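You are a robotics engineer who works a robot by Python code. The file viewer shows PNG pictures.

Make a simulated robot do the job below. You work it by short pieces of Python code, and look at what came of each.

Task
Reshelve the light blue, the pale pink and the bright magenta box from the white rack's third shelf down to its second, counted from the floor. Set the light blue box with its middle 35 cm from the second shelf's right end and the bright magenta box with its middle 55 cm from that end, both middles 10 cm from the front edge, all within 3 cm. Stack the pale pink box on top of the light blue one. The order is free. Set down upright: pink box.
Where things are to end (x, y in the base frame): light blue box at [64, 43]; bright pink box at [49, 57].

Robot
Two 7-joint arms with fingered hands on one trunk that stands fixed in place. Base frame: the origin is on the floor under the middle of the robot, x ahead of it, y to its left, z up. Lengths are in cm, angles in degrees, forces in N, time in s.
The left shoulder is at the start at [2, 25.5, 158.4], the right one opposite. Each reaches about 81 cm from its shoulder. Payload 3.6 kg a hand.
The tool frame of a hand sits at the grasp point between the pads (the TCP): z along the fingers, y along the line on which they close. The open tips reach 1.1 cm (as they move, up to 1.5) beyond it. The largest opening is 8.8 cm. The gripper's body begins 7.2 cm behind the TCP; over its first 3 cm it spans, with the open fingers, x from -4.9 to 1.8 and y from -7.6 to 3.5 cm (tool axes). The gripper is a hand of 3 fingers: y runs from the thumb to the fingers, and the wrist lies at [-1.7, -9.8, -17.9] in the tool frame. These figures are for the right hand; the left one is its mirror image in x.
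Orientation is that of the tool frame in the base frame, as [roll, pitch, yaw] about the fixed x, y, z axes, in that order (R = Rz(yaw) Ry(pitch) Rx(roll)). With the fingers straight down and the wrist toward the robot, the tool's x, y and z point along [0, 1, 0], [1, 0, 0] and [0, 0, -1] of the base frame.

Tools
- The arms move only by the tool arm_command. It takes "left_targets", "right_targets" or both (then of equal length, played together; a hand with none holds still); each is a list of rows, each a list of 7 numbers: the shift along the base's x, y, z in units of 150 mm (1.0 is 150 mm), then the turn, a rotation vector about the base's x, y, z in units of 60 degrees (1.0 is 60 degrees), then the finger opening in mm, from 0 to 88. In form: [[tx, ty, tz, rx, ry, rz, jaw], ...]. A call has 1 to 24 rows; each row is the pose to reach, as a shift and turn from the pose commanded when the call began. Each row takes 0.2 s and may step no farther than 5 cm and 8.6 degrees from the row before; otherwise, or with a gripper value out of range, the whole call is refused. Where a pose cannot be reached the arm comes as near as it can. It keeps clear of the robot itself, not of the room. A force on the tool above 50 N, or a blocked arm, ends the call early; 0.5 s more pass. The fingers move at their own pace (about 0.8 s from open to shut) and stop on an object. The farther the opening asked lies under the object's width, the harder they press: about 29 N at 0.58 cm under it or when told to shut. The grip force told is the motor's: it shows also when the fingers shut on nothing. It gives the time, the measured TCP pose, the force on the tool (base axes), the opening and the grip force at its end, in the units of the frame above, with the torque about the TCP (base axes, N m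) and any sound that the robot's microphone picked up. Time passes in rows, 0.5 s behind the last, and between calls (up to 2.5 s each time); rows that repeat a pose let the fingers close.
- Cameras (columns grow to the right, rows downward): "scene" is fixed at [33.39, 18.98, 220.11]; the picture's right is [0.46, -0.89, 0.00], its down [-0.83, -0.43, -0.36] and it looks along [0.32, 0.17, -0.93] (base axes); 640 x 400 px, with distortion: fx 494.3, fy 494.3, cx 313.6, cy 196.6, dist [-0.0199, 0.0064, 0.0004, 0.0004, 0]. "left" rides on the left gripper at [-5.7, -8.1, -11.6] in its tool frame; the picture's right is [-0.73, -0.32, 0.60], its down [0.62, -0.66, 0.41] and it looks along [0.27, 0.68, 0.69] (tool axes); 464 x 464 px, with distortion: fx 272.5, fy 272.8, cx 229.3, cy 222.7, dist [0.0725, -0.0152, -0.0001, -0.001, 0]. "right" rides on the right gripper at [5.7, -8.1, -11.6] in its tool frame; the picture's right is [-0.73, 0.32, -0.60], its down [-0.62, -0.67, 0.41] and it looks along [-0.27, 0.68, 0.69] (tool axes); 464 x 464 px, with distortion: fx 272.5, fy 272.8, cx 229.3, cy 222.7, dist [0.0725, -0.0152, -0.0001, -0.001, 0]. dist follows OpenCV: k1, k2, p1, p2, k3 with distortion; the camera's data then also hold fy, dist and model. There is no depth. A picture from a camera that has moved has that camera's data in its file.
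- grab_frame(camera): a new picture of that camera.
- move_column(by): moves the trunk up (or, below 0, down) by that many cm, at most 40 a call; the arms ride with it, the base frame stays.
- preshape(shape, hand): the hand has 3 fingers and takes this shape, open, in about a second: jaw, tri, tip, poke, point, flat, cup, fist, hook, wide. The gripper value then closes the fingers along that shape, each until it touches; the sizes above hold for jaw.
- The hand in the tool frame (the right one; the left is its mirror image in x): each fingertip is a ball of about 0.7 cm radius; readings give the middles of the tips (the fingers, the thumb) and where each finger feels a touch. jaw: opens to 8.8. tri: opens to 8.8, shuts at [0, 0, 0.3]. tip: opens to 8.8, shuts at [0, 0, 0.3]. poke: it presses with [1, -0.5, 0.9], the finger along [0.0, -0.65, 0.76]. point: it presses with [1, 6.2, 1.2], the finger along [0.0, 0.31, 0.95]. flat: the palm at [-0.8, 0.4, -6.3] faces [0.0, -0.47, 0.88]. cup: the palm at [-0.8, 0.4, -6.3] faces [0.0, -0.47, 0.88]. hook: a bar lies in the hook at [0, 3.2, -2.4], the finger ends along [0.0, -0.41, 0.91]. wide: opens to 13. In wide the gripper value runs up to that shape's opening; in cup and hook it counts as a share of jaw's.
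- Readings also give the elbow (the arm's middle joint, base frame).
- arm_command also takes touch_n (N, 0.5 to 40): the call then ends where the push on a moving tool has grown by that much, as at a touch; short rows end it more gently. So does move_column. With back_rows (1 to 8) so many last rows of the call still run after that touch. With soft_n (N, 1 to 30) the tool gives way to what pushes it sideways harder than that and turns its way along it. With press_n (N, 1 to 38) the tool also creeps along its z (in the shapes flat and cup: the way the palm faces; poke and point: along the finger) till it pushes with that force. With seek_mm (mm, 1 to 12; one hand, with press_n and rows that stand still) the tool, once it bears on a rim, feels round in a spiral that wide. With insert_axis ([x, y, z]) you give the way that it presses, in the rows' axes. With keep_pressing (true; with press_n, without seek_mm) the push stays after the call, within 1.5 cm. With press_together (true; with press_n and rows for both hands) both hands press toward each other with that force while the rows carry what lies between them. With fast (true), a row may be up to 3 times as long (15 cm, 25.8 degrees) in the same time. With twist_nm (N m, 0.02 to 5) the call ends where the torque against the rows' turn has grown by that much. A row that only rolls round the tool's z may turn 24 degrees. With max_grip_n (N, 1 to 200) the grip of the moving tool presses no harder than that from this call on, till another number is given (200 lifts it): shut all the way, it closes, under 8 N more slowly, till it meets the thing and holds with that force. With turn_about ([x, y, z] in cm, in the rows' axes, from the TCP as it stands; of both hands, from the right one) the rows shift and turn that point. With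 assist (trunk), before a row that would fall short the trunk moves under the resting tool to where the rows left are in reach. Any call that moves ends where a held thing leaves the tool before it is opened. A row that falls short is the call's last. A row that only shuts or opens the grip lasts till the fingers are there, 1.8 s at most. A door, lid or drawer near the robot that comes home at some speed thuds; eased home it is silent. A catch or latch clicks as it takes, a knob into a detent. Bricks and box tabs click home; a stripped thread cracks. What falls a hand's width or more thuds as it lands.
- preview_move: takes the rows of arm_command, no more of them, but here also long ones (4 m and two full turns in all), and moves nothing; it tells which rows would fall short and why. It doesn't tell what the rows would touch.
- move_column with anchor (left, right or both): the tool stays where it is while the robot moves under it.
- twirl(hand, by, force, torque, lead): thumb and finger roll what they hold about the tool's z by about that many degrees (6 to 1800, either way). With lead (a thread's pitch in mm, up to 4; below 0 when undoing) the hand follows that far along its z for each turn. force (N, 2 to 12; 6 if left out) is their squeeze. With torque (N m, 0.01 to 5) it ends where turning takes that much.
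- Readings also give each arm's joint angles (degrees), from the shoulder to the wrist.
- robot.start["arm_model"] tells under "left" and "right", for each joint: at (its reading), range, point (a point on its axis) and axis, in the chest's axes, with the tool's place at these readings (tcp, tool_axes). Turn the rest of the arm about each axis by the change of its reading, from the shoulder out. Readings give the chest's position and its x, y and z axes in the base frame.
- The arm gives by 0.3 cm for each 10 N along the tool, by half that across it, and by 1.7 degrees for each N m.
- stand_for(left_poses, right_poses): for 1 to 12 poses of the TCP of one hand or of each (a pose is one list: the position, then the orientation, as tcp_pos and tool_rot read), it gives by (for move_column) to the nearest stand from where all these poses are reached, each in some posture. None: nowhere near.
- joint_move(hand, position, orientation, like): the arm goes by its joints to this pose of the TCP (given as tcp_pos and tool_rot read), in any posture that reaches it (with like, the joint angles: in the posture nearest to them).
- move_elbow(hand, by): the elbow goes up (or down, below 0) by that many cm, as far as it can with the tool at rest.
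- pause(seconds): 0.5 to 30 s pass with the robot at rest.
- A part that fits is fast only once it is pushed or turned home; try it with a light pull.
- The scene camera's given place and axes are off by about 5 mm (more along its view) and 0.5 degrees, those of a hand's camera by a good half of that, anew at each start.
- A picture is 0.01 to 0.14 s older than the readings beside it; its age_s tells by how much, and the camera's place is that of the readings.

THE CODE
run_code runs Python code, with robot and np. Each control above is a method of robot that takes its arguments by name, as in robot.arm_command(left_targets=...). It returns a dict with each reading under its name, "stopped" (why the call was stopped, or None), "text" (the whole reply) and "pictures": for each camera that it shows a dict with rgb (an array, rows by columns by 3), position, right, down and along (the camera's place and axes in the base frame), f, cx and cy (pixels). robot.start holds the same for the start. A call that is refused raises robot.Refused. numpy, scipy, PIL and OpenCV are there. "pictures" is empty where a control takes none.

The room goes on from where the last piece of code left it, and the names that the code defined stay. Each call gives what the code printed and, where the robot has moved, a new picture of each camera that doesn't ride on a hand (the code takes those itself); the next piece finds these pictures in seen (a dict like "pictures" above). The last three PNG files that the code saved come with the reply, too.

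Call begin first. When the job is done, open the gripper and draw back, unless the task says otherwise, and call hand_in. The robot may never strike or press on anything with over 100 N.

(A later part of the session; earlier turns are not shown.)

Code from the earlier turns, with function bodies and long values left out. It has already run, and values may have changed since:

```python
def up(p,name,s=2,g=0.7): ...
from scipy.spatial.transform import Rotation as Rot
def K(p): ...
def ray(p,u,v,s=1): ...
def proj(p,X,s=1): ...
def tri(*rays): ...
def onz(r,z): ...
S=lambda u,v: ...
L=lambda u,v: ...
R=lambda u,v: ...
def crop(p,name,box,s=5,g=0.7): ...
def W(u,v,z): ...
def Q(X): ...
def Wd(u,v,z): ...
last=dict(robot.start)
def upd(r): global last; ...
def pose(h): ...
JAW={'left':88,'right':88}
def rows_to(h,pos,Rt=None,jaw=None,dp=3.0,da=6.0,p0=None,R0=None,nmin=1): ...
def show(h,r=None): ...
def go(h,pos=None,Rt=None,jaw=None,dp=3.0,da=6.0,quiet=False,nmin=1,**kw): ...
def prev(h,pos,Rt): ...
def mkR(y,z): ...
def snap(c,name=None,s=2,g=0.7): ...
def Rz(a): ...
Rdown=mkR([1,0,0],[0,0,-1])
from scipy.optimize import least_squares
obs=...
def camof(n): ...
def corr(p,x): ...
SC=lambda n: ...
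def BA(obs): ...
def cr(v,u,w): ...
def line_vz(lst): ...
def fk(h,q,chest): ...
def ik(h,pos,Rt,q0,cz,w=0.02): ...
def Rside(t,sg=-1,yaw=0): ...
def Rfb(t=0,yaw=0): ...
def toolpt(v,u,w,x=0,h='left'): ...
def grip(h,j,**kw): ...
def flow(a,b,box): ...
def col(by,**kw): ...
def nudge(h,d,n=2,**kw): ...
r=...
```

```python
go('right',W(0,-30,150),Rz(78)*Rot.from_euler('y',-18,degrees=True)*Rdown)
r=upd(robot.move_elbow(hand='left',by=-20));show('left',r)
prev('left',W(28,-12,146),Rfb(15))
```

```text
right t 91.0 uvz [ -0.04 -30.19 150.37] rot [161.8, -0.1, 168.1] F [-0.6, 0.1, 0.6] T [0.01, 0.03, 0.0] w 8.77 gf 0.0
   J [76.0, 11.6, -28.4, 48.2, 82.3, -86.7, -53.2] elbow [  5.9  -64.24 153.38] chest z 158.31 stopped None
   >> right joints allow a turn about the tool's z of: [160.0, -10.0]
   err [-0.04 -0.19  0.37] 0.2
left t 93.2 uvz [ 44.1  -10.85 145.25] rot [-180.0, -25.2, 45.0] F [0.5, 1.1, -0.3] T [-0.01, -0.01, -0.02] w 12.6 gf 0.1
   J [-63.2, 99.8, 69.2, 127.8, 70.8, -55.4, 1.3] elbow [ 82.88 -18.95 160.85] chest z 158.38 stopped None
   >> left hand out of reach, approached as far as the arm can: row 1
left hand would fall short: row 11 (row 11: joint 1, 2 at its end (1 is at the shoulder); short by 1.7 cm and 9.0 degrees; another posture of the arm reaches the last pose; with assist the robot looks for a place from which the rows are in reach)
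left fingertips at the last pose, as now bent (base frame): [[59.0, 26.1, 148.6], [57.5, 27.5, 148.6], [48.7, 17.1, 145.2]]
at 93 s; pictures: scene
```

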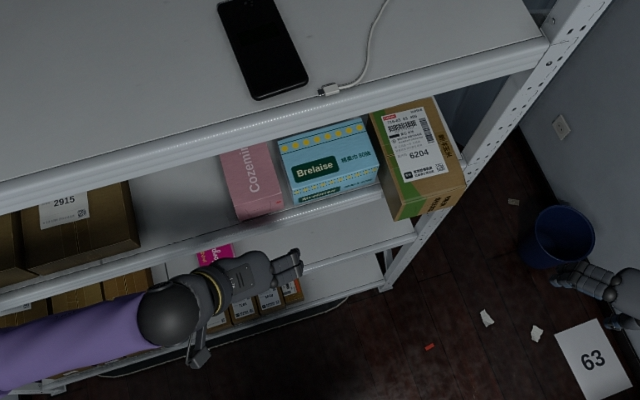

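```python
go('left',W(54,-11,146),Rside(25),dp=1.5)
r=upd(robot.move_elbow(hand='left',by=-20));show('left',r)
```

```text
left t 95.1 uvz [ 54.   -11.08 145.88] rot [-180.0, -25.1, 45.6] F [-0.4, 0.6, 0.0] T [0.02, -0.02, -0.03] w 12.6 gf 0.1
   J [-54.6, 78.8, 71.1, 133.4, 81.6, -64.5, -17.4] elbow [ 90.38 -25.72 155.  ] chest z 157.47 stopped None
   >> left joints allow a turn about the tool's z of: [200.0, -30.0]
   err [ 0.   -0.08 -0.12] 0.3
left t 97.8 uvz [ 53.73 -10.97 145.95] rot [180.0, -25.1, 45.5] F [-0.2, 0.6, 0.5] T [0.0, -0.01, 0.01] w 12.6 gf 0.2
   J [19.5, 41.5, 27.9, 133.5, 63.9, -112.4, -31.7] elbow [ 75.23 -23.73 137.17] chest z 157.24 stopped None
   >> left hand out of reach, approached as far as the arm can: row 1
at 98 s; pictures: scene
```

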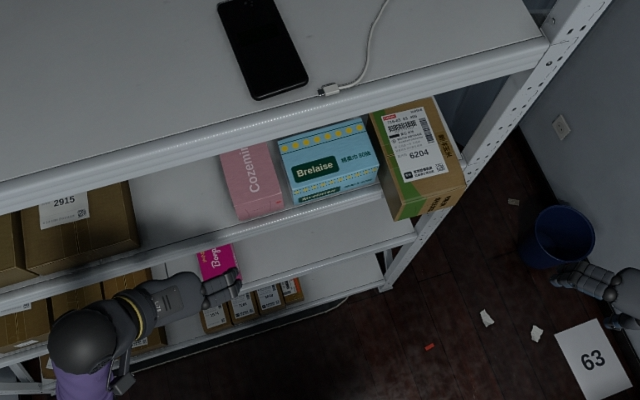

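```python
go('left',W(40,-11,146),Rside(25),dp=1.5)
r=prev('left',W(28,-11,146),Rfb(20))
```

```text
left t 100.6 uvz [ 40.21 -11.04 145.91] rot [-179.9, -25.0, 45.1] F [0.6, -0.4, 1.0] T [0.0, 0.01, 0.0] w 12.6 gf 0.0
   J [41.0, 46.1, -12.5, 123.5, 54.7, -97.5, -15.2] elbow [ 70.72 -18.71 142.44] chest z 157.24 stopped None
   >> left joints allow a turn about the tool's z of: [190.0, -60.0]
   err [ 0.21 -0.04 -0.09] 0.2
every row is in reach
left fingertips at the last pose, as now bent (base frame): [[59.4, 26.6, 149.3], [58.0, 28.0, 149.3], [49.4, 17.9, 144.7]]
at 101 s; pictures: scene
```

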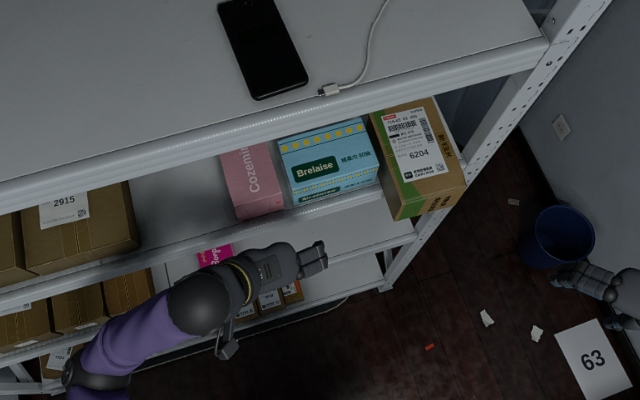

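```python
go('left',W(28,-11,146),Rfb(20),jaw=130,dp=1.5,da=5)
snap('left','l11');snap('right','r9')
prev('left',W(26.3,6.5,142),Rfb(15,-1))
```

```text
left t 105.4 uvz [ 27.96 -10.98 146.12] rot [160.1, -0.1, 135.2] F [-0.4, 0.2, 0.5] T [0.01, 0.02, -0.02] w 13.0 gf 0.1
   J [48.2, 3.4, -26.2, 103.4, -32.9, -116.1, 43.3] elbow [ 49.52 -28.29 138.81] chest z 157.3 stopped None
   >> left joints allow a turn about the tool's z of: [250.0, -50.0]
   err [-0.04  0.02  0.12] 0.2
every row is in reach
left fingertips at the last pose, as now bent (base frame): [[73.3, 38.1, 144.9], [71.8, 39.5, 144.9], [62.6, 29.0, 141.3]]
at 105 s; pictures: scene, l11.png, r9.png
```

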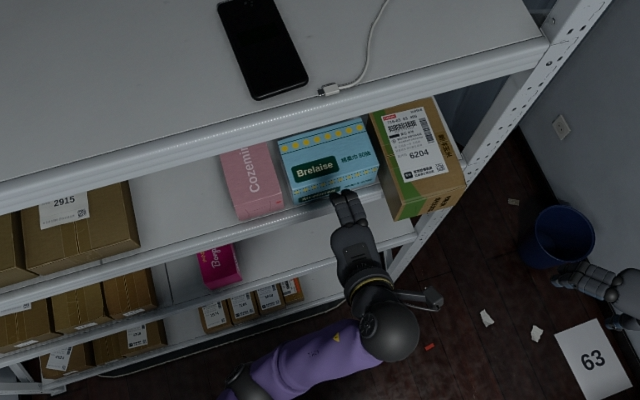

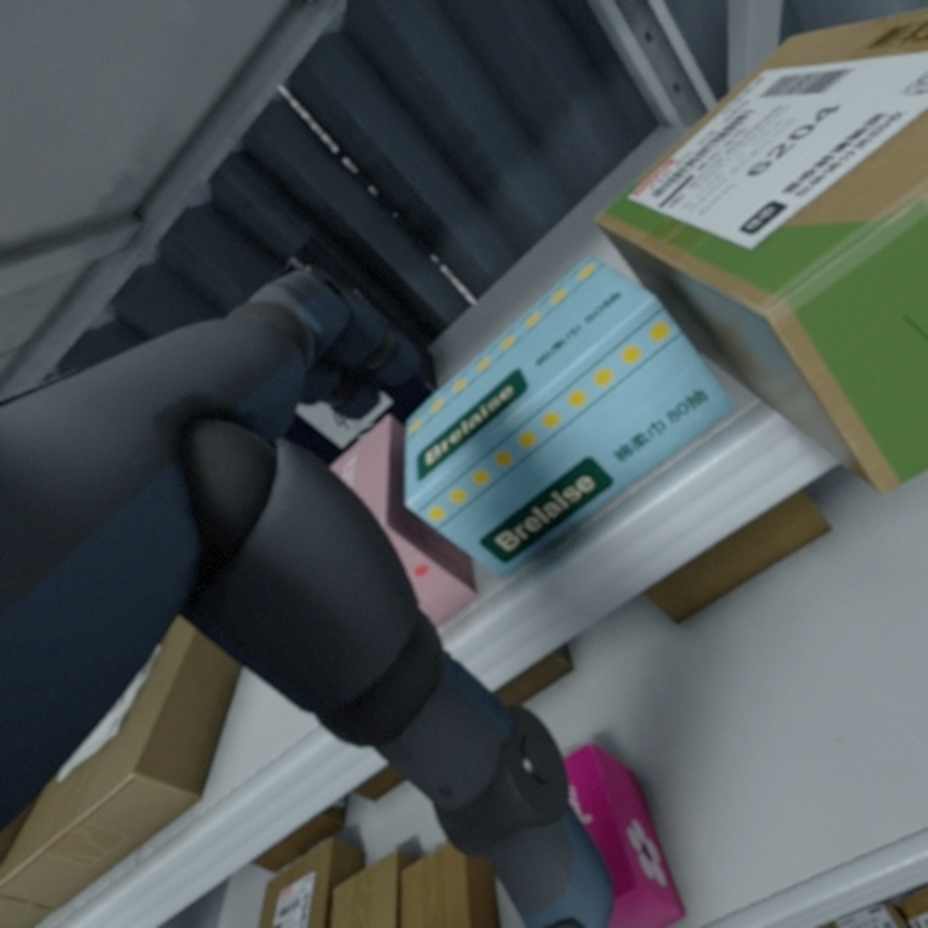

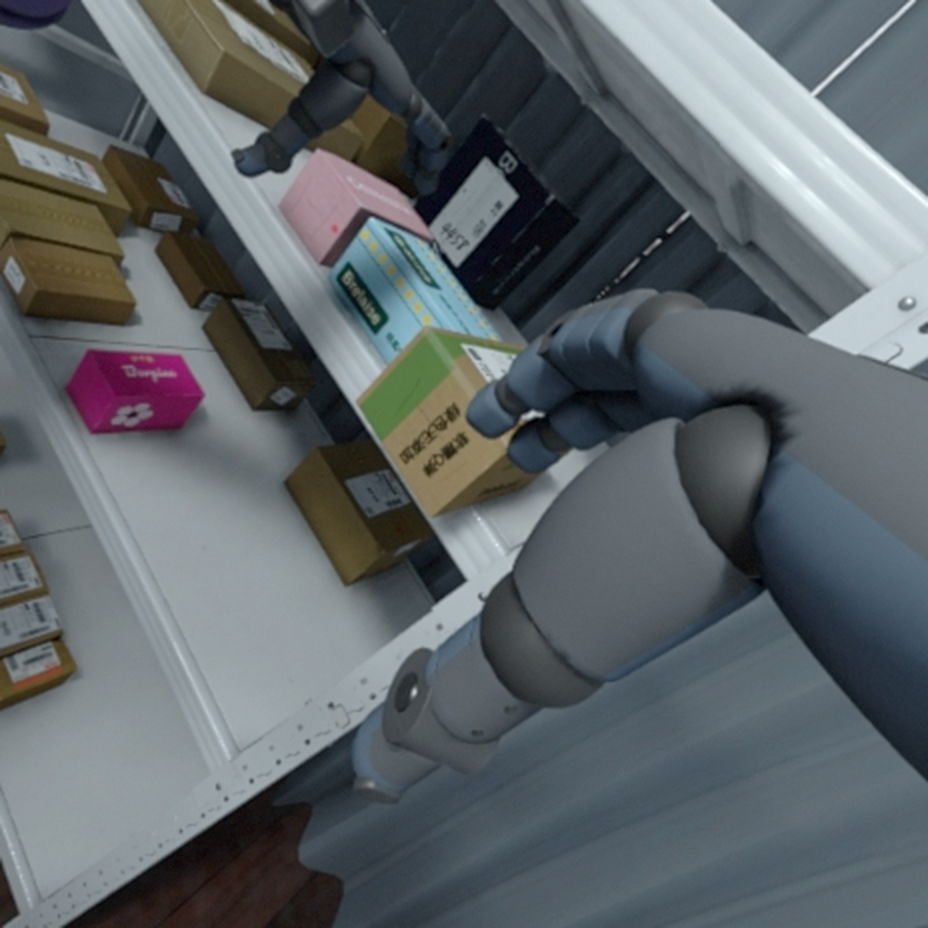

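```python
def ik_e(h,pos,Rt,q0,cz,ez):
    chest=np.array([0.36,0.27,cz])
    def f(q):
        p,Rr,pts=fk(h,q,chest)
        return np.r_[p-pos,np.degrees((Rr*Rt.inv()).as_rotvec())*.5,0.2*(pts[3][2]-ez)]
    s=least_squares(f,q0)
    return s.x,np.linalg.norm(s.fun[:6]),fk(h,s.x,chest)[2]
q=np.array([70,33,-61,99,36,-100,89.])
for nm,pos,Rt in [('b',W(26.2,6.5,140),Rfb()),('out',W(27,-9,141.5),Rfb()),('out2',W(35,-9,141.5),Rfb()),('out3',W(35,-11,141.5),Rfb(0,-25))]:
    for ez in [145,150,155,160,165]:
        qq,e,pts=ik_e('left',pos,Rt,q,157.3,ez);print(nm,ez,qq.round(0),round(e,2),'elb',Q(pts[3]).round(0),'wr',Q(pts[5]).round(0))
for n,uv in dict(bTFL=(406,503),bBFL=(503,578),bTFR=(654,298),bBFR=(737,405),bTBR=(591,257),bTBL=(405,420),gBFL=(884,492),gTBL=(597,218),pBFR=(476,596),pTBR=(389,414)).items():
    obs[n]['l11']=uv
C,PT=BA(obs)
```

```text
b 145 [ 68.   3.   1.  46. -24. -85.  38.] 0.3 elb [ 47. -24. 149.] wr [ 28.  -4. 158.]
b 150 [ 71.  11. -21.  43.  -3. -87.  47.] 0.0 elb [ 49. -21. 150.] wr [ 28.  -3. 158.]
b 155 [ 83.  22. -70.  43.  40. -81.  65.] 0.0 elb [ 52. -18. 155.] wr [ 28.  -3. 158.]
b 160 [  97.   23. -108.   43.   70.  -70.   72.] 0.0 elb [ 53. -18. 160.] wr [ 28.  -3. 158.]
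b 165 [ 109.   12. -154.   43.  112.  -53.   72.] 0.0 elb [ 50. -21. 165.] wr [ 28.  -3. 158.]
out 145 [  61.   20.  -41.   89.   14. -117.   70.] 0.0 elb [ 54. -20. 145.] wr [ 29. -19. 159.]
out 150 [  72.   28.  -59.   89.   33. -111.   84.] 0.0 elb [ 56. -18. 150.] wr [ 29. -19. 159.]
out 155 [  84.   32.  -77.   89.   47. -104.   93.] 0.0 elb [ 57. -16. 155.] wr [ 29. -19. 159.]
out 160 [ 96.  33. -95.  89.  59. -95. 100.] 0.0 elb [ 57. -16. 160.] wr [ 29. -19. 159.]
out 165 [ 108.   30. -113.   89.   69.  -85.  105.] 0.0 elb [ 57. -17. 165.] wr [ 29. -19. 159.]
out2 145 [  57.   35.  -42.  106.   26. -120.   76.] 0.0 elb [ 62. -18. 145.] wr [ 37. -19. 159.]
out2 150 [  69.   43.  -58.  106.   39. -113.   87.] 0.0 elb [ 64. -16. 150.] wr [ 37. -19. 159.]
out2 155 [  82.   47.  -76.  106.   50. -106.   96.] 0.0 elb [ 65. -15. 155.] wr [ 37. -19. 159.]
out2 160 [ 97.  47. -95. 106.  58. -97. 102.] 0.0 elb [ 65. -15. 160.] wr [ 37. -19. 159.]
out2 165 [ 111.   45. -114.  106.   66.  -87.  107.] 0.0 elb [ 65. -16. 165.] wr [ 37. -19. 159.]
out3 145 [  54.   42.  -39.  114.   36. -107.   60.] 0.0 elb [ 66. -17. 145.] wr [ 41. -19. 159.]
out3 150 [ 66.  49. -56. 114.  45. -99.  69.] 0.0 elb [ 68. -15. 150.] wr [ 41. -19. 159.]
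out3 155 [ 81.  54. -75. 114.  52. -91.  76.] 0.0 elb [ 69. -15. 155.] wr [ 41. -19. 159.]
out3 160 [ 98.  54. -96. 114.  58. -82.  83.] 0.0 elb [ 69. -15. 160.] wr [ 41. -19. 159.]
out3 165 [ 114.   52. -116.  114.   63.  -73.   88.] 0.0 elb [ 69. -16. 165.] wr [ 41. -19. 159.]
{'s': array([ 0.31,  0.41, -0.66, -0.53, -0.08,  0.16]), 'l': array([ 0.06, -0.1 ,  0.01, -0.4 , -0.05, -0.07]), 'r': array([-0.54,  0.12, -0.03,  0.02, -0.27,  0.28])}
mTFL [ 57.72  -1.47 142.99] {'l1': 1.0, 'r2': 2.0}
mTFR [ 48.91  -1.46 142.84] {'l1': 1.2, 'r1': 1.5, 'l0': 1.9, 'l2': 3.4}
mBFL [ 57.63  -1.67 134.1 ] {'l1': 1.0, 'r1': 0.9, 'r2': 0.1, 'l0': 1.6, 'sc': 1.4, 'l2': 1.2}
mBFR [ 48.78  -1.69 134.16] {'l1': 0.9, 'r1': 1.6, 'r2': 0.5, 'l0': 0.4, 'sc': 0.8, 'l2': 1.6}
mTBR [ 48.75  12.27 143.12] {'l1': 0.5, 'r1': 0.2, 'r2': 1.2}
pTFL [ 44.54   1.82 141.59] {'l1': 4.2, 'r1': 0.6, 'r2': 0.5, 'l0': 6.3, 'sc': 2.6, 'l2': 0.6}
pTFR [ 36.1    1.6  141.78] {'r1': 0.4, 'r3': 1.5, 'l0': 1.9, 'sc': 1.5, 'l2': 1.0}
pBFL [ 44.59   1.76 134.17] {'l1': 1.1, 'r1': 1.0, 'r2': 0.0, 'l0': 1.0, 'sc': 0.7, 'l2': 1.1}
pBFR [ 36.17   1.67 134.13] {'r1': 0.9, 'r2': 0.6, 'r3': 0.6, 'l0': 2.4, 'sc': 1.4, 'l2': 0.5, 'l11': 1.6}
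pTBL [ 44.61  15.13 141.79] {'l1': 1.3, 'r1': 0.6, 'r2': 2.7}
pTBR [ 36.11  15.35 141.77] {'l1': 1.2, 'r1': 0.8, 'r3': 0.6, 'l11': 0.2}
bTFL [ 34.33   1.63 141.84] {'r1': 0.0, 'r2': 0.3, 'r3': 0.3, 'l0': 8.0, 'sc': 0.2, 'l11': 1.9}
bBFL [ 34.18   1.71 134.23] {'r1': 0.7, 'r2': 1.3, 'r3': 1.4, 'l0': 1.0, 'sc': 1.1, 'l2': 1.5, 'l11': 4.6}
bTFR [ 18.5   1.4 142. ] {'r3': 2.1, 'r0': 1.4, 'l0': 1.3, 'sc': 0.5, 'l11': 1.1}
bBFR [ 18.42   1.4  134.29] {'r3': 0.9, 'r0': 1.0, 'l0': 3.9, 'sc': 2.3, 'l11': 1.5}
bTBL [ 34.12  11.27 141.8 ] {'r3': 4.0, 'l1': 0.7, 'l0': 5.1, 'sc': 4.6, 'l11': 3.3}
bTBR [ 18.41  10.93 141.91] {'r3': 0.8, 'sc': 5.5, 'l0': 5.0, 'l11': 1.4}
gBFL [ 17.53  -6.89 134.02] {'sc': 0.7, 'l0': 1.3, 'r0': 1.2, 'r3': 1.8, 'r2': 0.5, 'r1': 0.9, 'l11': 0.4}
gTBL [ 16.99  11.04 143.33] {'l0': 1.9, 'r0': 0.2, 'r3': 0.7, 'l11': 1.2}
seam2 [70.41  1.4  85.19] {'sc': 0.9, 'r1': 0.4, 'r2': 1.0, 'l1': 1.4}
s2FR [ 0.96  0.53 85.95] {'sc': 0.2, 'l0': 1.2, 'r0': 1.5, 'r3': 0.0, 'l2': 6.0}
c2a [74.62  1.81 85.69] {'r1': 2.6, 'r2': 0.7, 'l1': 0.7}
c2b [13.62 30.14 85.44] {'r1': 0.6, 'r2': 0.8, 'r3': 0.5, 'r0': 0.8}
c2c [37.03 31.19 84.4 ] {'r1': 0.1, 'r2': 0.4, 'r3': 0.4}
c2d [53.76 32.54 86.22] {'r1': 0.0, 'r2': 0.0}
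blackBR [ 36.86  32.5  134.19] {'r1': 1.0, 'r3': 0.9, 'l1': 0.2}
blackBL [ 53.52  32.37 134.31] {'r1': 0.5, 'l1': 0.5}
kBFR [ 63.27   2.9  133.42] {'l1': 0.4, 'sc': 0.4}
mTBL [ 57.64  12.73 143.01] {'l1': 0.8, 'l2': 0.4}
at 105 s; pictures: none, as the robot has not moved
```

```python
r=upd(robot.move_elbow(hand='left',by=14));show('left',r)
go('left',W(26.5,-4,144),Rfb(18,-1),dp=1.5)
r=go('left',W(26.3,6.2,142.6),Rfb(14,-1),dp=1.0,touch_n=3)
snap('left','l12');snap('right','r9')
```

```text
left t 105.9 uvz [ 27.97 -10.98 146.12] rot [160.1, -0.1, 135.2] F [-0.7, 0.0, -0.7] T [0.0, -0.02, -0.04] w 13.0 gf 0.1
   J [48.2, 3.4, -26.2, 103.4, -32.8, -116.1, 43.3] elbow [ 49.52 -28.29 138.81] chest z 157.3 stopped None
   >> left hand out of reach, approached as far as the arm can: row 1
left t 107.5 uvz [ 26.69  -3.83 144.07] rot [161.7, 0.2, 134.7] F [0.4, 0.1, -0.6] T [-0.03, -0.02, 0.01] w 13.0 gf 0.0
   J [50.5, 5.2, -20.3, 90.0, -27.3, -103.5, 44.9] elbow [ 50.13 -26.83 139.86] chest z 157.3 stopped None
   >> left joints allow a turn about the tool's z of: [160.0, -80.0]
   err [0.19 0.17 0.07] 0.5
left t 112.0 uvz [ 26.15   6.05 142.32] rot [166.3, 0.1, 134.1] F [-0.4, 1.1, -0.4] T [0.02, 0.03, -0.02] w 13.0 gf 0.2
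   J [60.7, 7.8, -13.8, 63.9, -20.4, -87.3, 43.8] elbow [ 49.29 -23.39 144.92] chest z 157.43 stopped None
   >> left joints allow a turn about the tool's z of: [100.0, -40.0]
   err [-0.15 -0.15 -0.28] 0.4
at 112 s; pictures: scene, l12.png, r9.png
```

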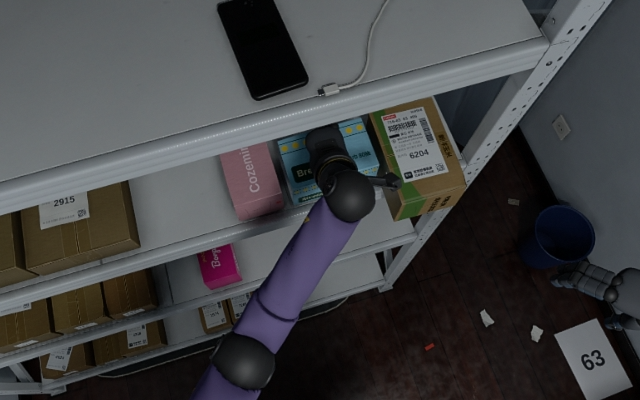

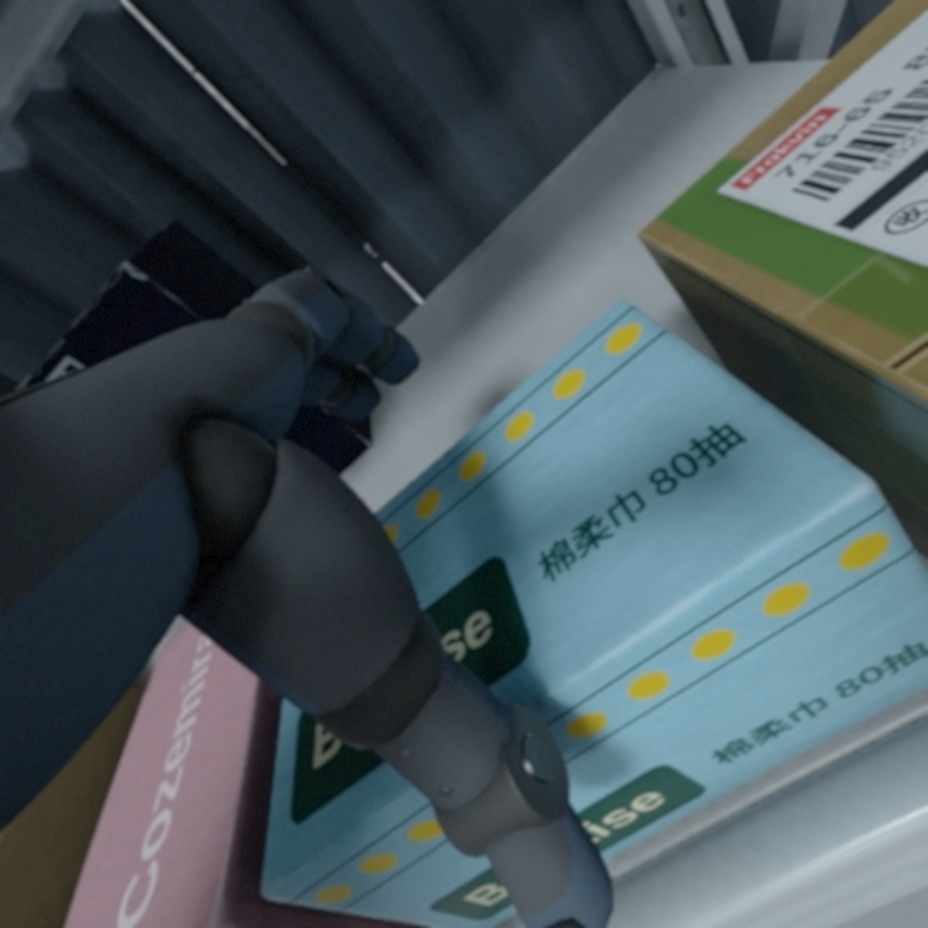

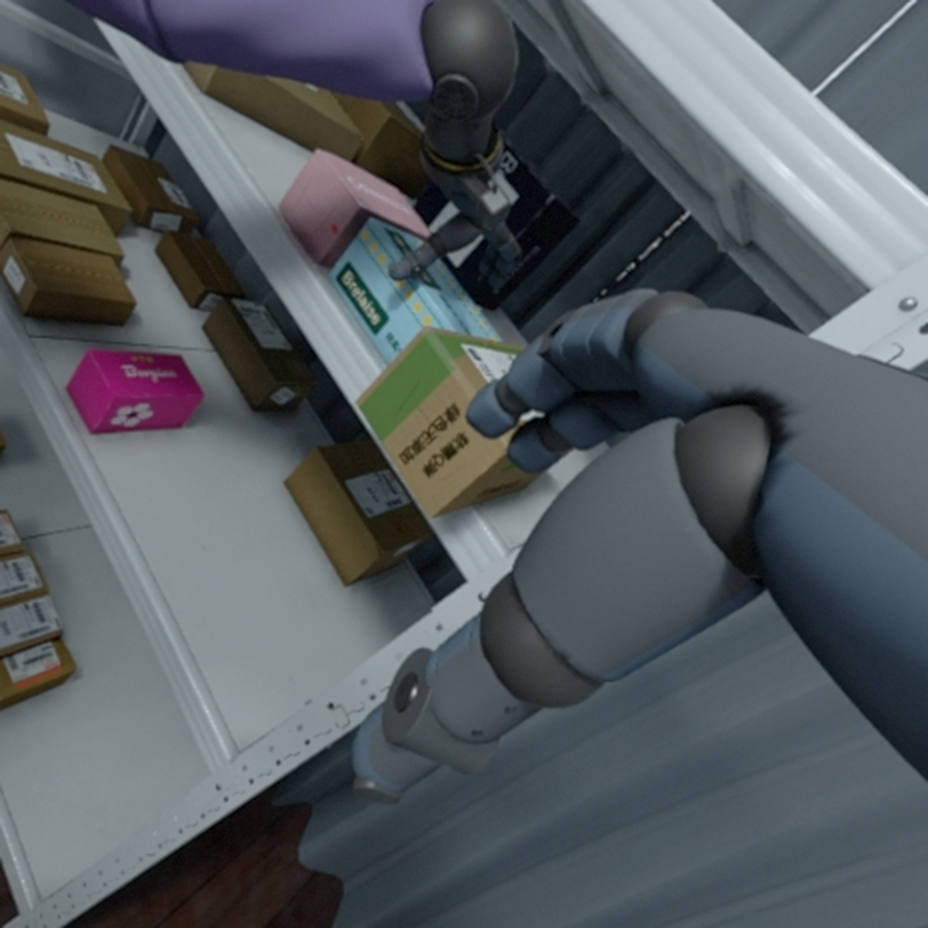

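```python
r=upd(robot.move_elbow(hand='left',by=9));show('left',r)
r=go('left',W(26.3,6.1,140.1),Rfb(0,-1),dp=0.5,da=2,touch_n=3)
snap('left','l12');snap('right','r9')
```

```text
left t 114.2 uvz [ 26.14   6.11 142.6 ] rot [166.2, 0.1, 134.1] F [-0.6, -0.7, -0.7] T [-0.02, -0.01, 0.03] w 13.0 gf 0.0
   J [81.1, 29.2, -71.9, 64.0, 27.5, -85.2, 75.0] elbow [ 55.76 -16.86 154.17] chest z 157.61 stopped None
left t 116.2 uvz [ 26.27   6.   140.14] rot [-179.7, 0.1, 134.2] F [0.6, -1.3, 2.8] T [-0.03, 0.05, 0.02] w 13.0 gf 0.0
   J [81.4, 24.9, -66.8, 49.6, 37.8, -83.4, 64.9] elbow [ 53.78 -17.84 154.25] chest z 157.62 stopped None
   >> left_touch: [-, -, [-0.01, -4.73, -1.99]]
   >> left joints allow a turn about the tool's z of: [70.0, -20.0]
   err [-0.03 -0.1   0.04] 0.3
at 116 s; pictures: scene, l12.png, r9.png
```

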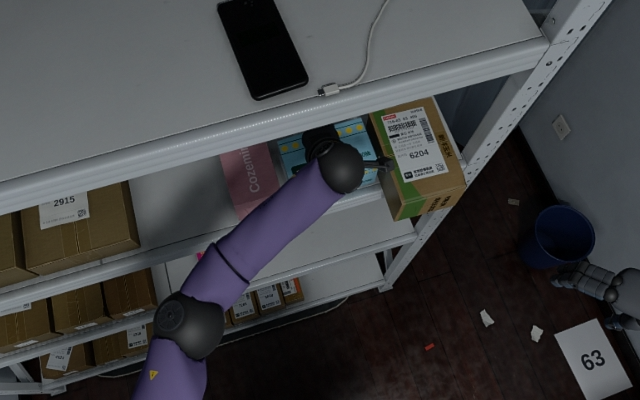

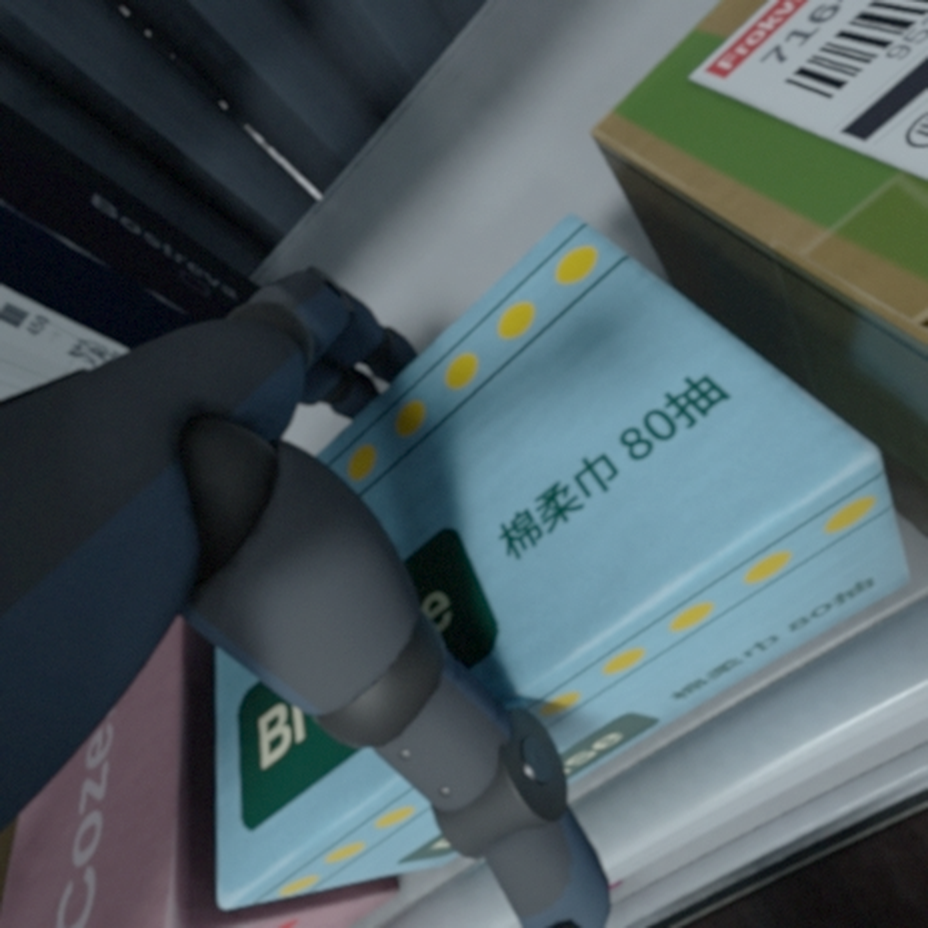

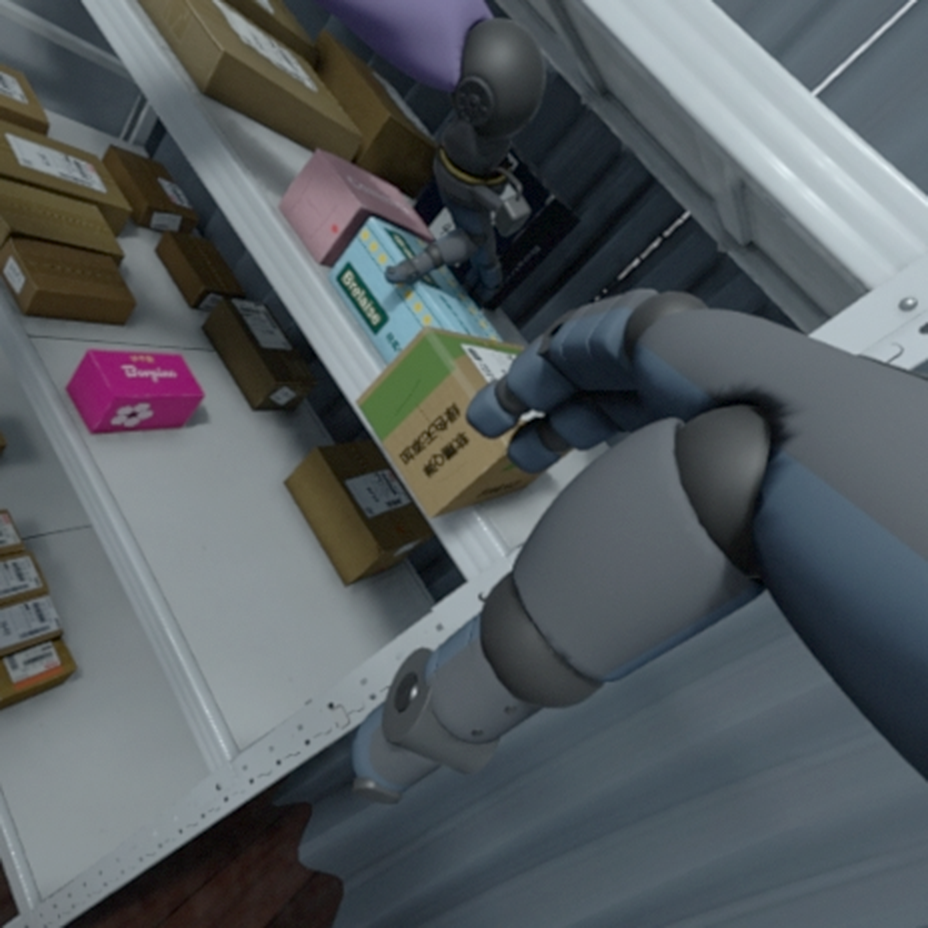

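```python
go('left',W(26.3,6.0,140.4),Rfb(0,-1))
grip('left',108)
grip('left',60,max_grip_n=20)
r=upd(robot.pause(seconds=3));show('left',r);print(last['left_fingertips'])
snap('left','l13')
```

```text
left t 117.6 uvz [ 26.44   6.13 140.34] rot [179.8, -0.2, 134.2] F [0.4, -0.6, 0.4] T [-0.02, -0.02, 0.0] w 12.95 gf 0.0
   J [81.6, 25.0, -66.9, 50.2, 37.5, -84.0, 65.1] elbow [ 53.71 -17.79 154.46] chest z 157.62 stopped None
   >> left joints allow a turn about the tool's z of: [80.0, -20.0]
   err [ 0.14  0.13 -0.06] 0.3
left t 119.9 uvz [ 26.43   6.13 140.35] rot [179.8, -0.2, 134.2] F [0.8, -1.1, 1.7] T [0.03, -0.02, -0.01] w 11.38 gf 8.5
   J [81.6, 25.0, -66.9, 50.2, 37.4, -84.0, 65.1] elbow [ 53.71 -17.79 154.46] chest z 157.62 stopped None
   >> left_mean force: [-0.11, -0.38, 0.79]
   >> left_touch: [[-1.07, 5.5, -1.8], [0.83, 5.47, -1.74], [0.07, -4.52, -1.87]]
   >> right_mean force: [0.04, -0.01, -0.12]
   >> left joints allow a turn about the tool's z of: [80.0, -20.0]
[[-0.98, 6.21, -0.51], [1.01, 6.28, -0.53], [0.01, -6.14, -0.38]]
left t 121.2 uvz [ 26.52   6.21 140.45] rot [179.7, -0.1, 134.1] F [1.1, 2.6, 3.4] T [-0.01, -0.04, -0.03] w 10.72 gf 19.4
   J [81.7, 25.1, -66.8, 50.2, 37.4, -84.0, 65.0] elbow [ 53.68 -17.54 154.63] chest z 157.62 stopped None
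   >> left_mean force: [1.83, 1.16, 3.01]
   >> left_touch: [[-0.99, 5.31, -1.6], [0.9, 5.28, -1.55], [0.06, -4.6, -1.7]]
   >> right_mean force: [0.13, 0.19, -0.08]
   >> left joints allow a turn about the tool's z of: [80.0, -20.0]
[[-1.02, 5.91, -0.24], [0.98, 5.9, -0.11], [-0.05, -5.49, -0.15]]
left t 124.2 uvz [ 26.54   6.22 140.45] rot [179.8, -0.1, 134.1] F [0.7, 1.4, 4.0] T [0.0, -0.05, -0.03] w 10.57 gf 20.0
   J [81.7, 25.1, -66.8, 50.2, 37.5, -83.9, 64.9] elbow [ 53.68 -17.54 154.63] chest z 157.62 stopped None
   >> left_mean force: [0.98, 1.75, 3.59]
   >> left_touch: [[-0.93, 5.32, -1.59], [0.92, 5.22, -1.64], [0.02, -4.75, -1.61]]
   >> right_mean force: [0.04, -0.03, -0.15]
[[-1.01, 5.87, -0.24], [1.04, 5.71, -0.2], [0.06, -5.39, -0.2]]
at 124 s; pictures: scene, l13.png
```

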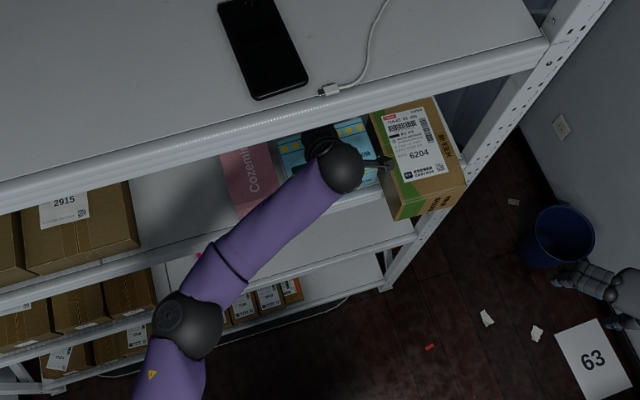

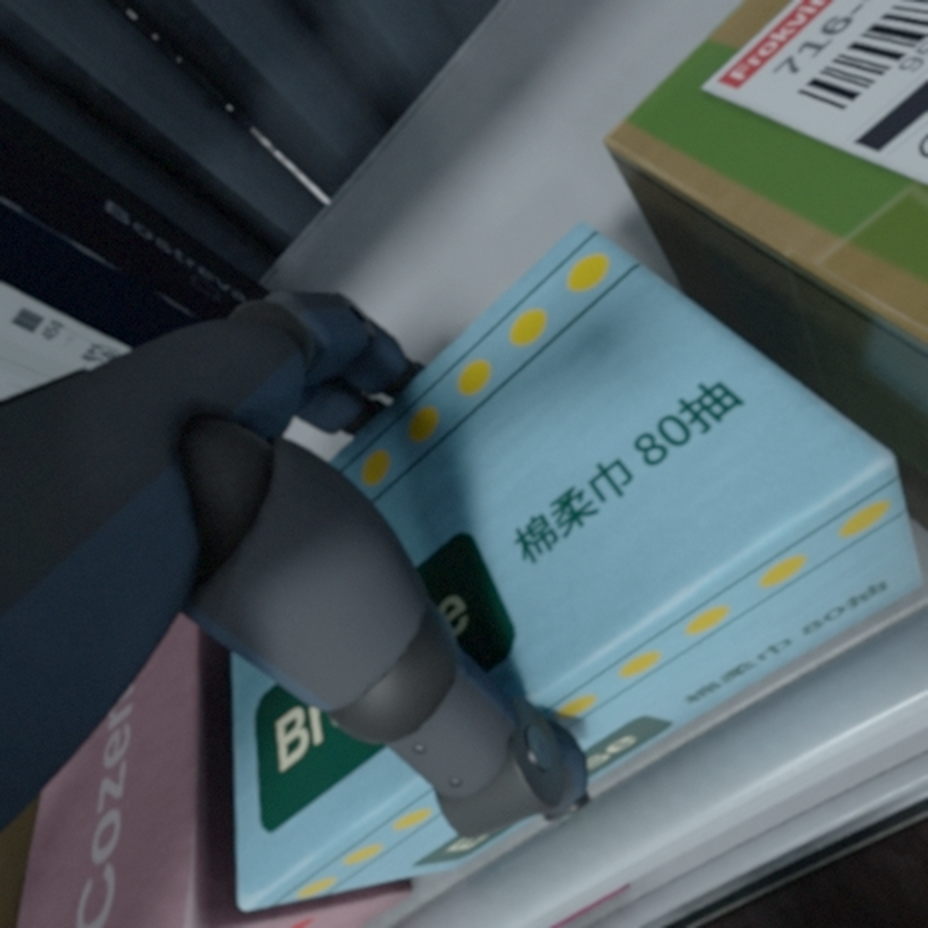

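```python
go('left',W(26.8,6.0,141.8),Rfb(0,-1),dp=0.35)
r=upd(robot.pause(seconds=3));show('left',r)
snap('left','l14')
r=upd(robot.pause(seconds=6));show('left',r)
snap('left','l15');snap('right','r10')
print(flow('l13','l14',(510,370,750,570)),flow('l14','l15',(510,370,750,570)))
prev('left',W(27.3,-8.5,142),Rfb(0,-1))
```

```text
left t 125.3 uvz [ 26.6    5.67 141.54] rot [-180.0, -0.3, 134.9] F [0.6, -0.7, -2.2] T [-0.02, 0.04, 0.0] w 10.46 gf 20.5
   J [82.4, 25.6, -66.4, 51.7, 37.6, -86.2, 65.3] elbow [ 53.98 -17.5  155.04] chest z 157.62 stopped None
   >> left_touch: [[-1.0, 5.19, -1.51], [0.92, 5.13, -1.44], [-0.1, -4.89, -1.54]]
   >> left joints allow a turn about the tool's z of: [80.0, -20.0]
   err [-0.2  -0.33 -0.26] 0.7
left t 128.3 uvz [ 26.58   5.68 141.54] rot [-180.0, -0.3, 134.8] F [0.9, -0.2, -2.4] T [0.02, 0.02, 0.04] w 10.4 gf 19.5
   J [82.4, 25.5, -66.4, 51.7, 37.6, -86.2, 65.3] elbow [ 53.98 -17.5  155.04] chest z 157.62 stopped None
   >> left_mean force: [0.15, -0.01, -2.53]
   >> left_touch: [[-1.03, 5.26, -1.44], [0.89, 5.06, -1.51], [0.04, -4.86, -1.39]]
   >> right_mean force: [0.09, -0.12, 0.01]
left t 134.3 uvz [ 26.58   5.68 141.54] rot [-180.0, -0.3, 134.8] F [0.6, 0.0, -3.2] T [0.0, -0.01, 0.01] w 10.46 gf 20.3
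   J [82.4, 25.5, -66.4, 51.7, 37.6, -86.2, 65.3] elbow [ 53.98 -17.5  155.04] chest z 157.62 stopped None
   >> left_mean force: [0.07, -0.05, -2.59]
   >> left_touch: [[-0.92, 5.14, -1.43], [0.89, 5.16, -1.46], [0.03, -4.88, -1.37]]
   >> right_mean force: [0.03, -0.05, 0.07]
((4, 3), 0.97) ((0, 0), 0.99)
every row is in reach
left fingertips at the last pose, as now bent (base frame): [[61.4, 27.5, 142.3], [60.1, 28.9, 142.3], [52.7, 20.4, 142.1]]
at 134 s; pictures: scene, l14.png, l15.png, r10.png
```

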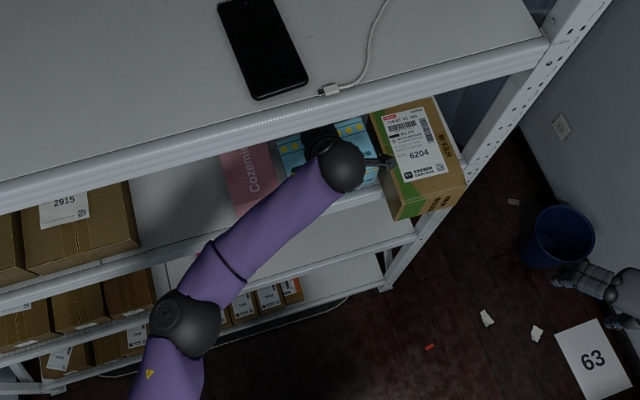

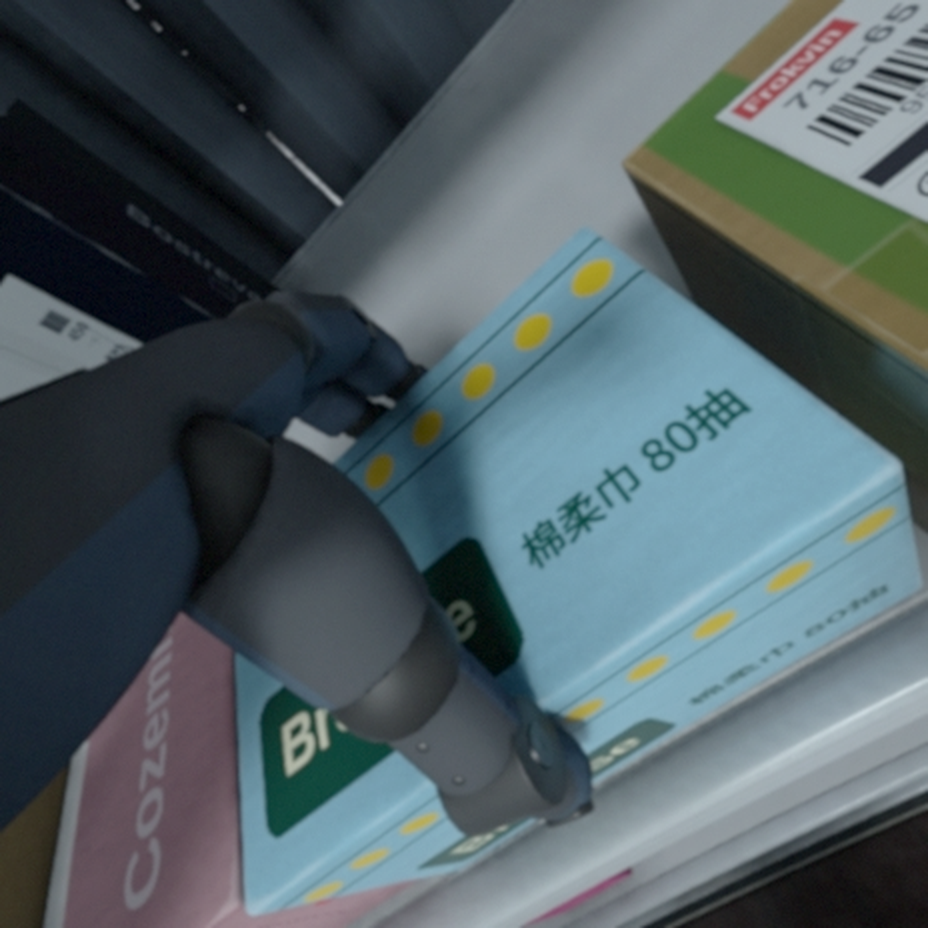

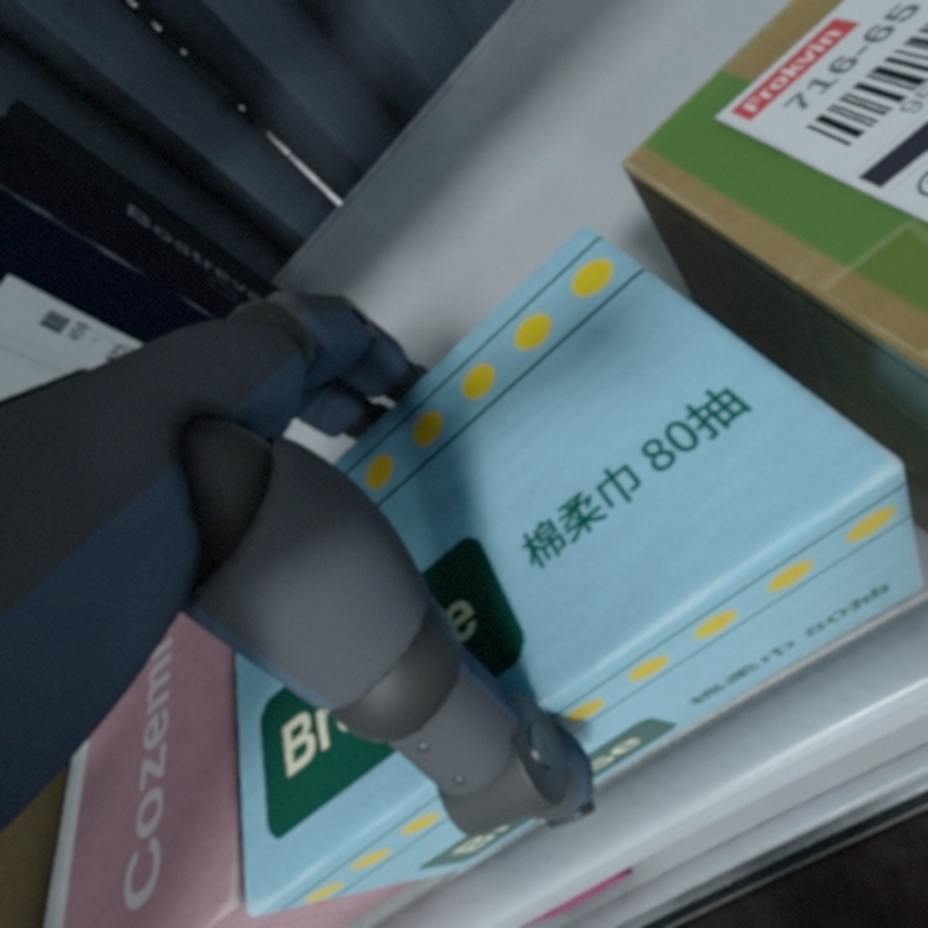

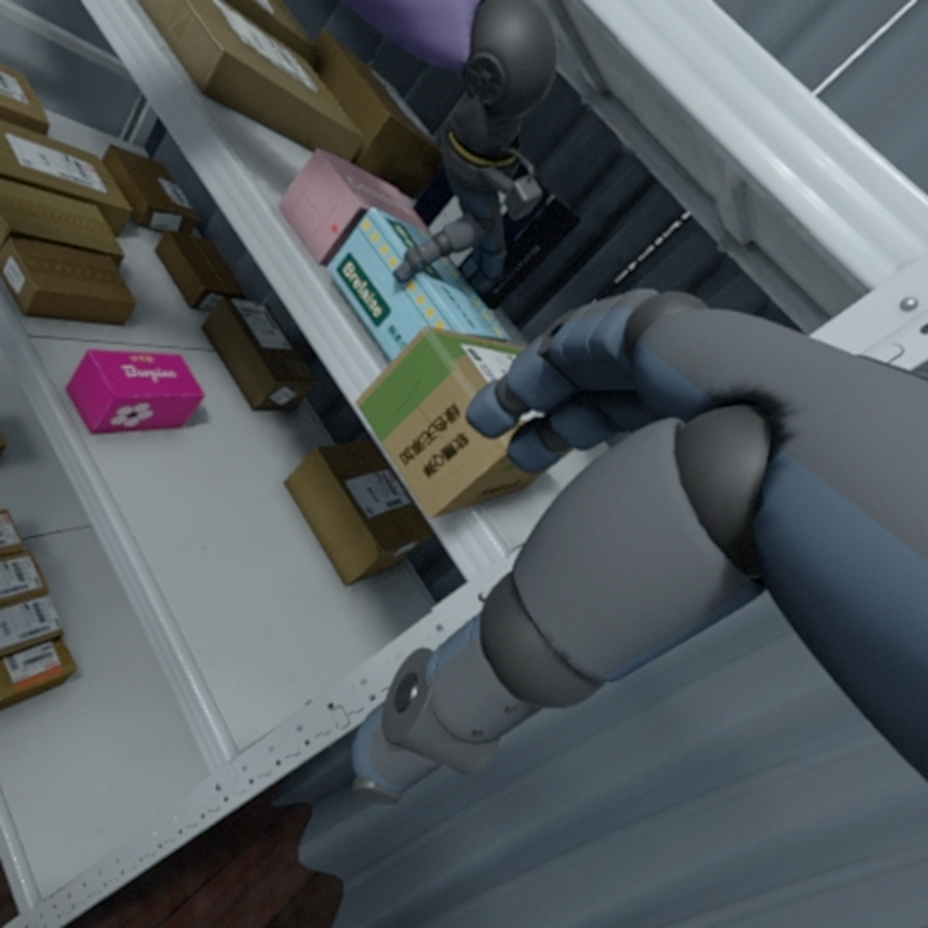

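```python
r=go('left',W(26.9,-5,142.2),Rfb(0,-1),dp=0.7)
r=prev('left',W(33,-11,142.2),Rfb(0,-1))
if 'every row' in r['text']: go('left',W(33,-11,142.2),Rfb(0,-1),dp=0.9)
snap('left','l16');snap('right','r10')
print(flow('l15','l16',(510,370,750,570)))
```

```text
left t 138.0 uvz [ 26.81  -4.95 142.2 ] rot [-180.0, 0.1, 133.9] F [0.5, -0.4, -3.1] T [-0.01, 0.03, -0.03] w 10.36 gf 20.3
   J [79.2, 31.5, -66.7, 82.8, 39.9, -103.6, 81.6] elbow [ 57.11 -16.46 152.55] chest z 157.1 stopped None
   >> left_touch: [[-0.97, 5.12, -1.55], [0.85, 5.14, -1.56], [-0.05, -4.9, -1.42]]
   >> left joints allow a turn about the tool's z of: [130.0, -70.0]
   err [-0.09  0.05  0.  ] 0.4
every row is in reach
left fingertips at the last pose, as now bent (base frame): [[55.5, 29.8, 142.5], [54.1, 31.2, 142.5], [46.8, 22.7, 142.3]]
left t 140.5 uvz [ 33.26 -11.05 142.12] rot [-179.9, 0.1, 134.4] F [-0.6, 0.0, -3.2] T [-0.01, -0.02, 0.0] w 10.36 gf 20.0
   J [80.0, 42.7, -71.8, 107.4, 48.2, -110.7, 96.1] elbow [ 63.11 -15.13 154.18] chest z 157.4 stopped None
   >> left_touch: [[-0.99, 5.05, -1.49], [0.92, 5.11, -1.51], [0.03, -4.91, -1.31]]
   >> left joints allow a turn about the tool's z of: [240.0, -100.0]
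   err [ 0.26 -0.05 -0.08] 0.2
((0, 1), 0.81)
at 141 s; pictures: scene, l16.png, r10.png
```

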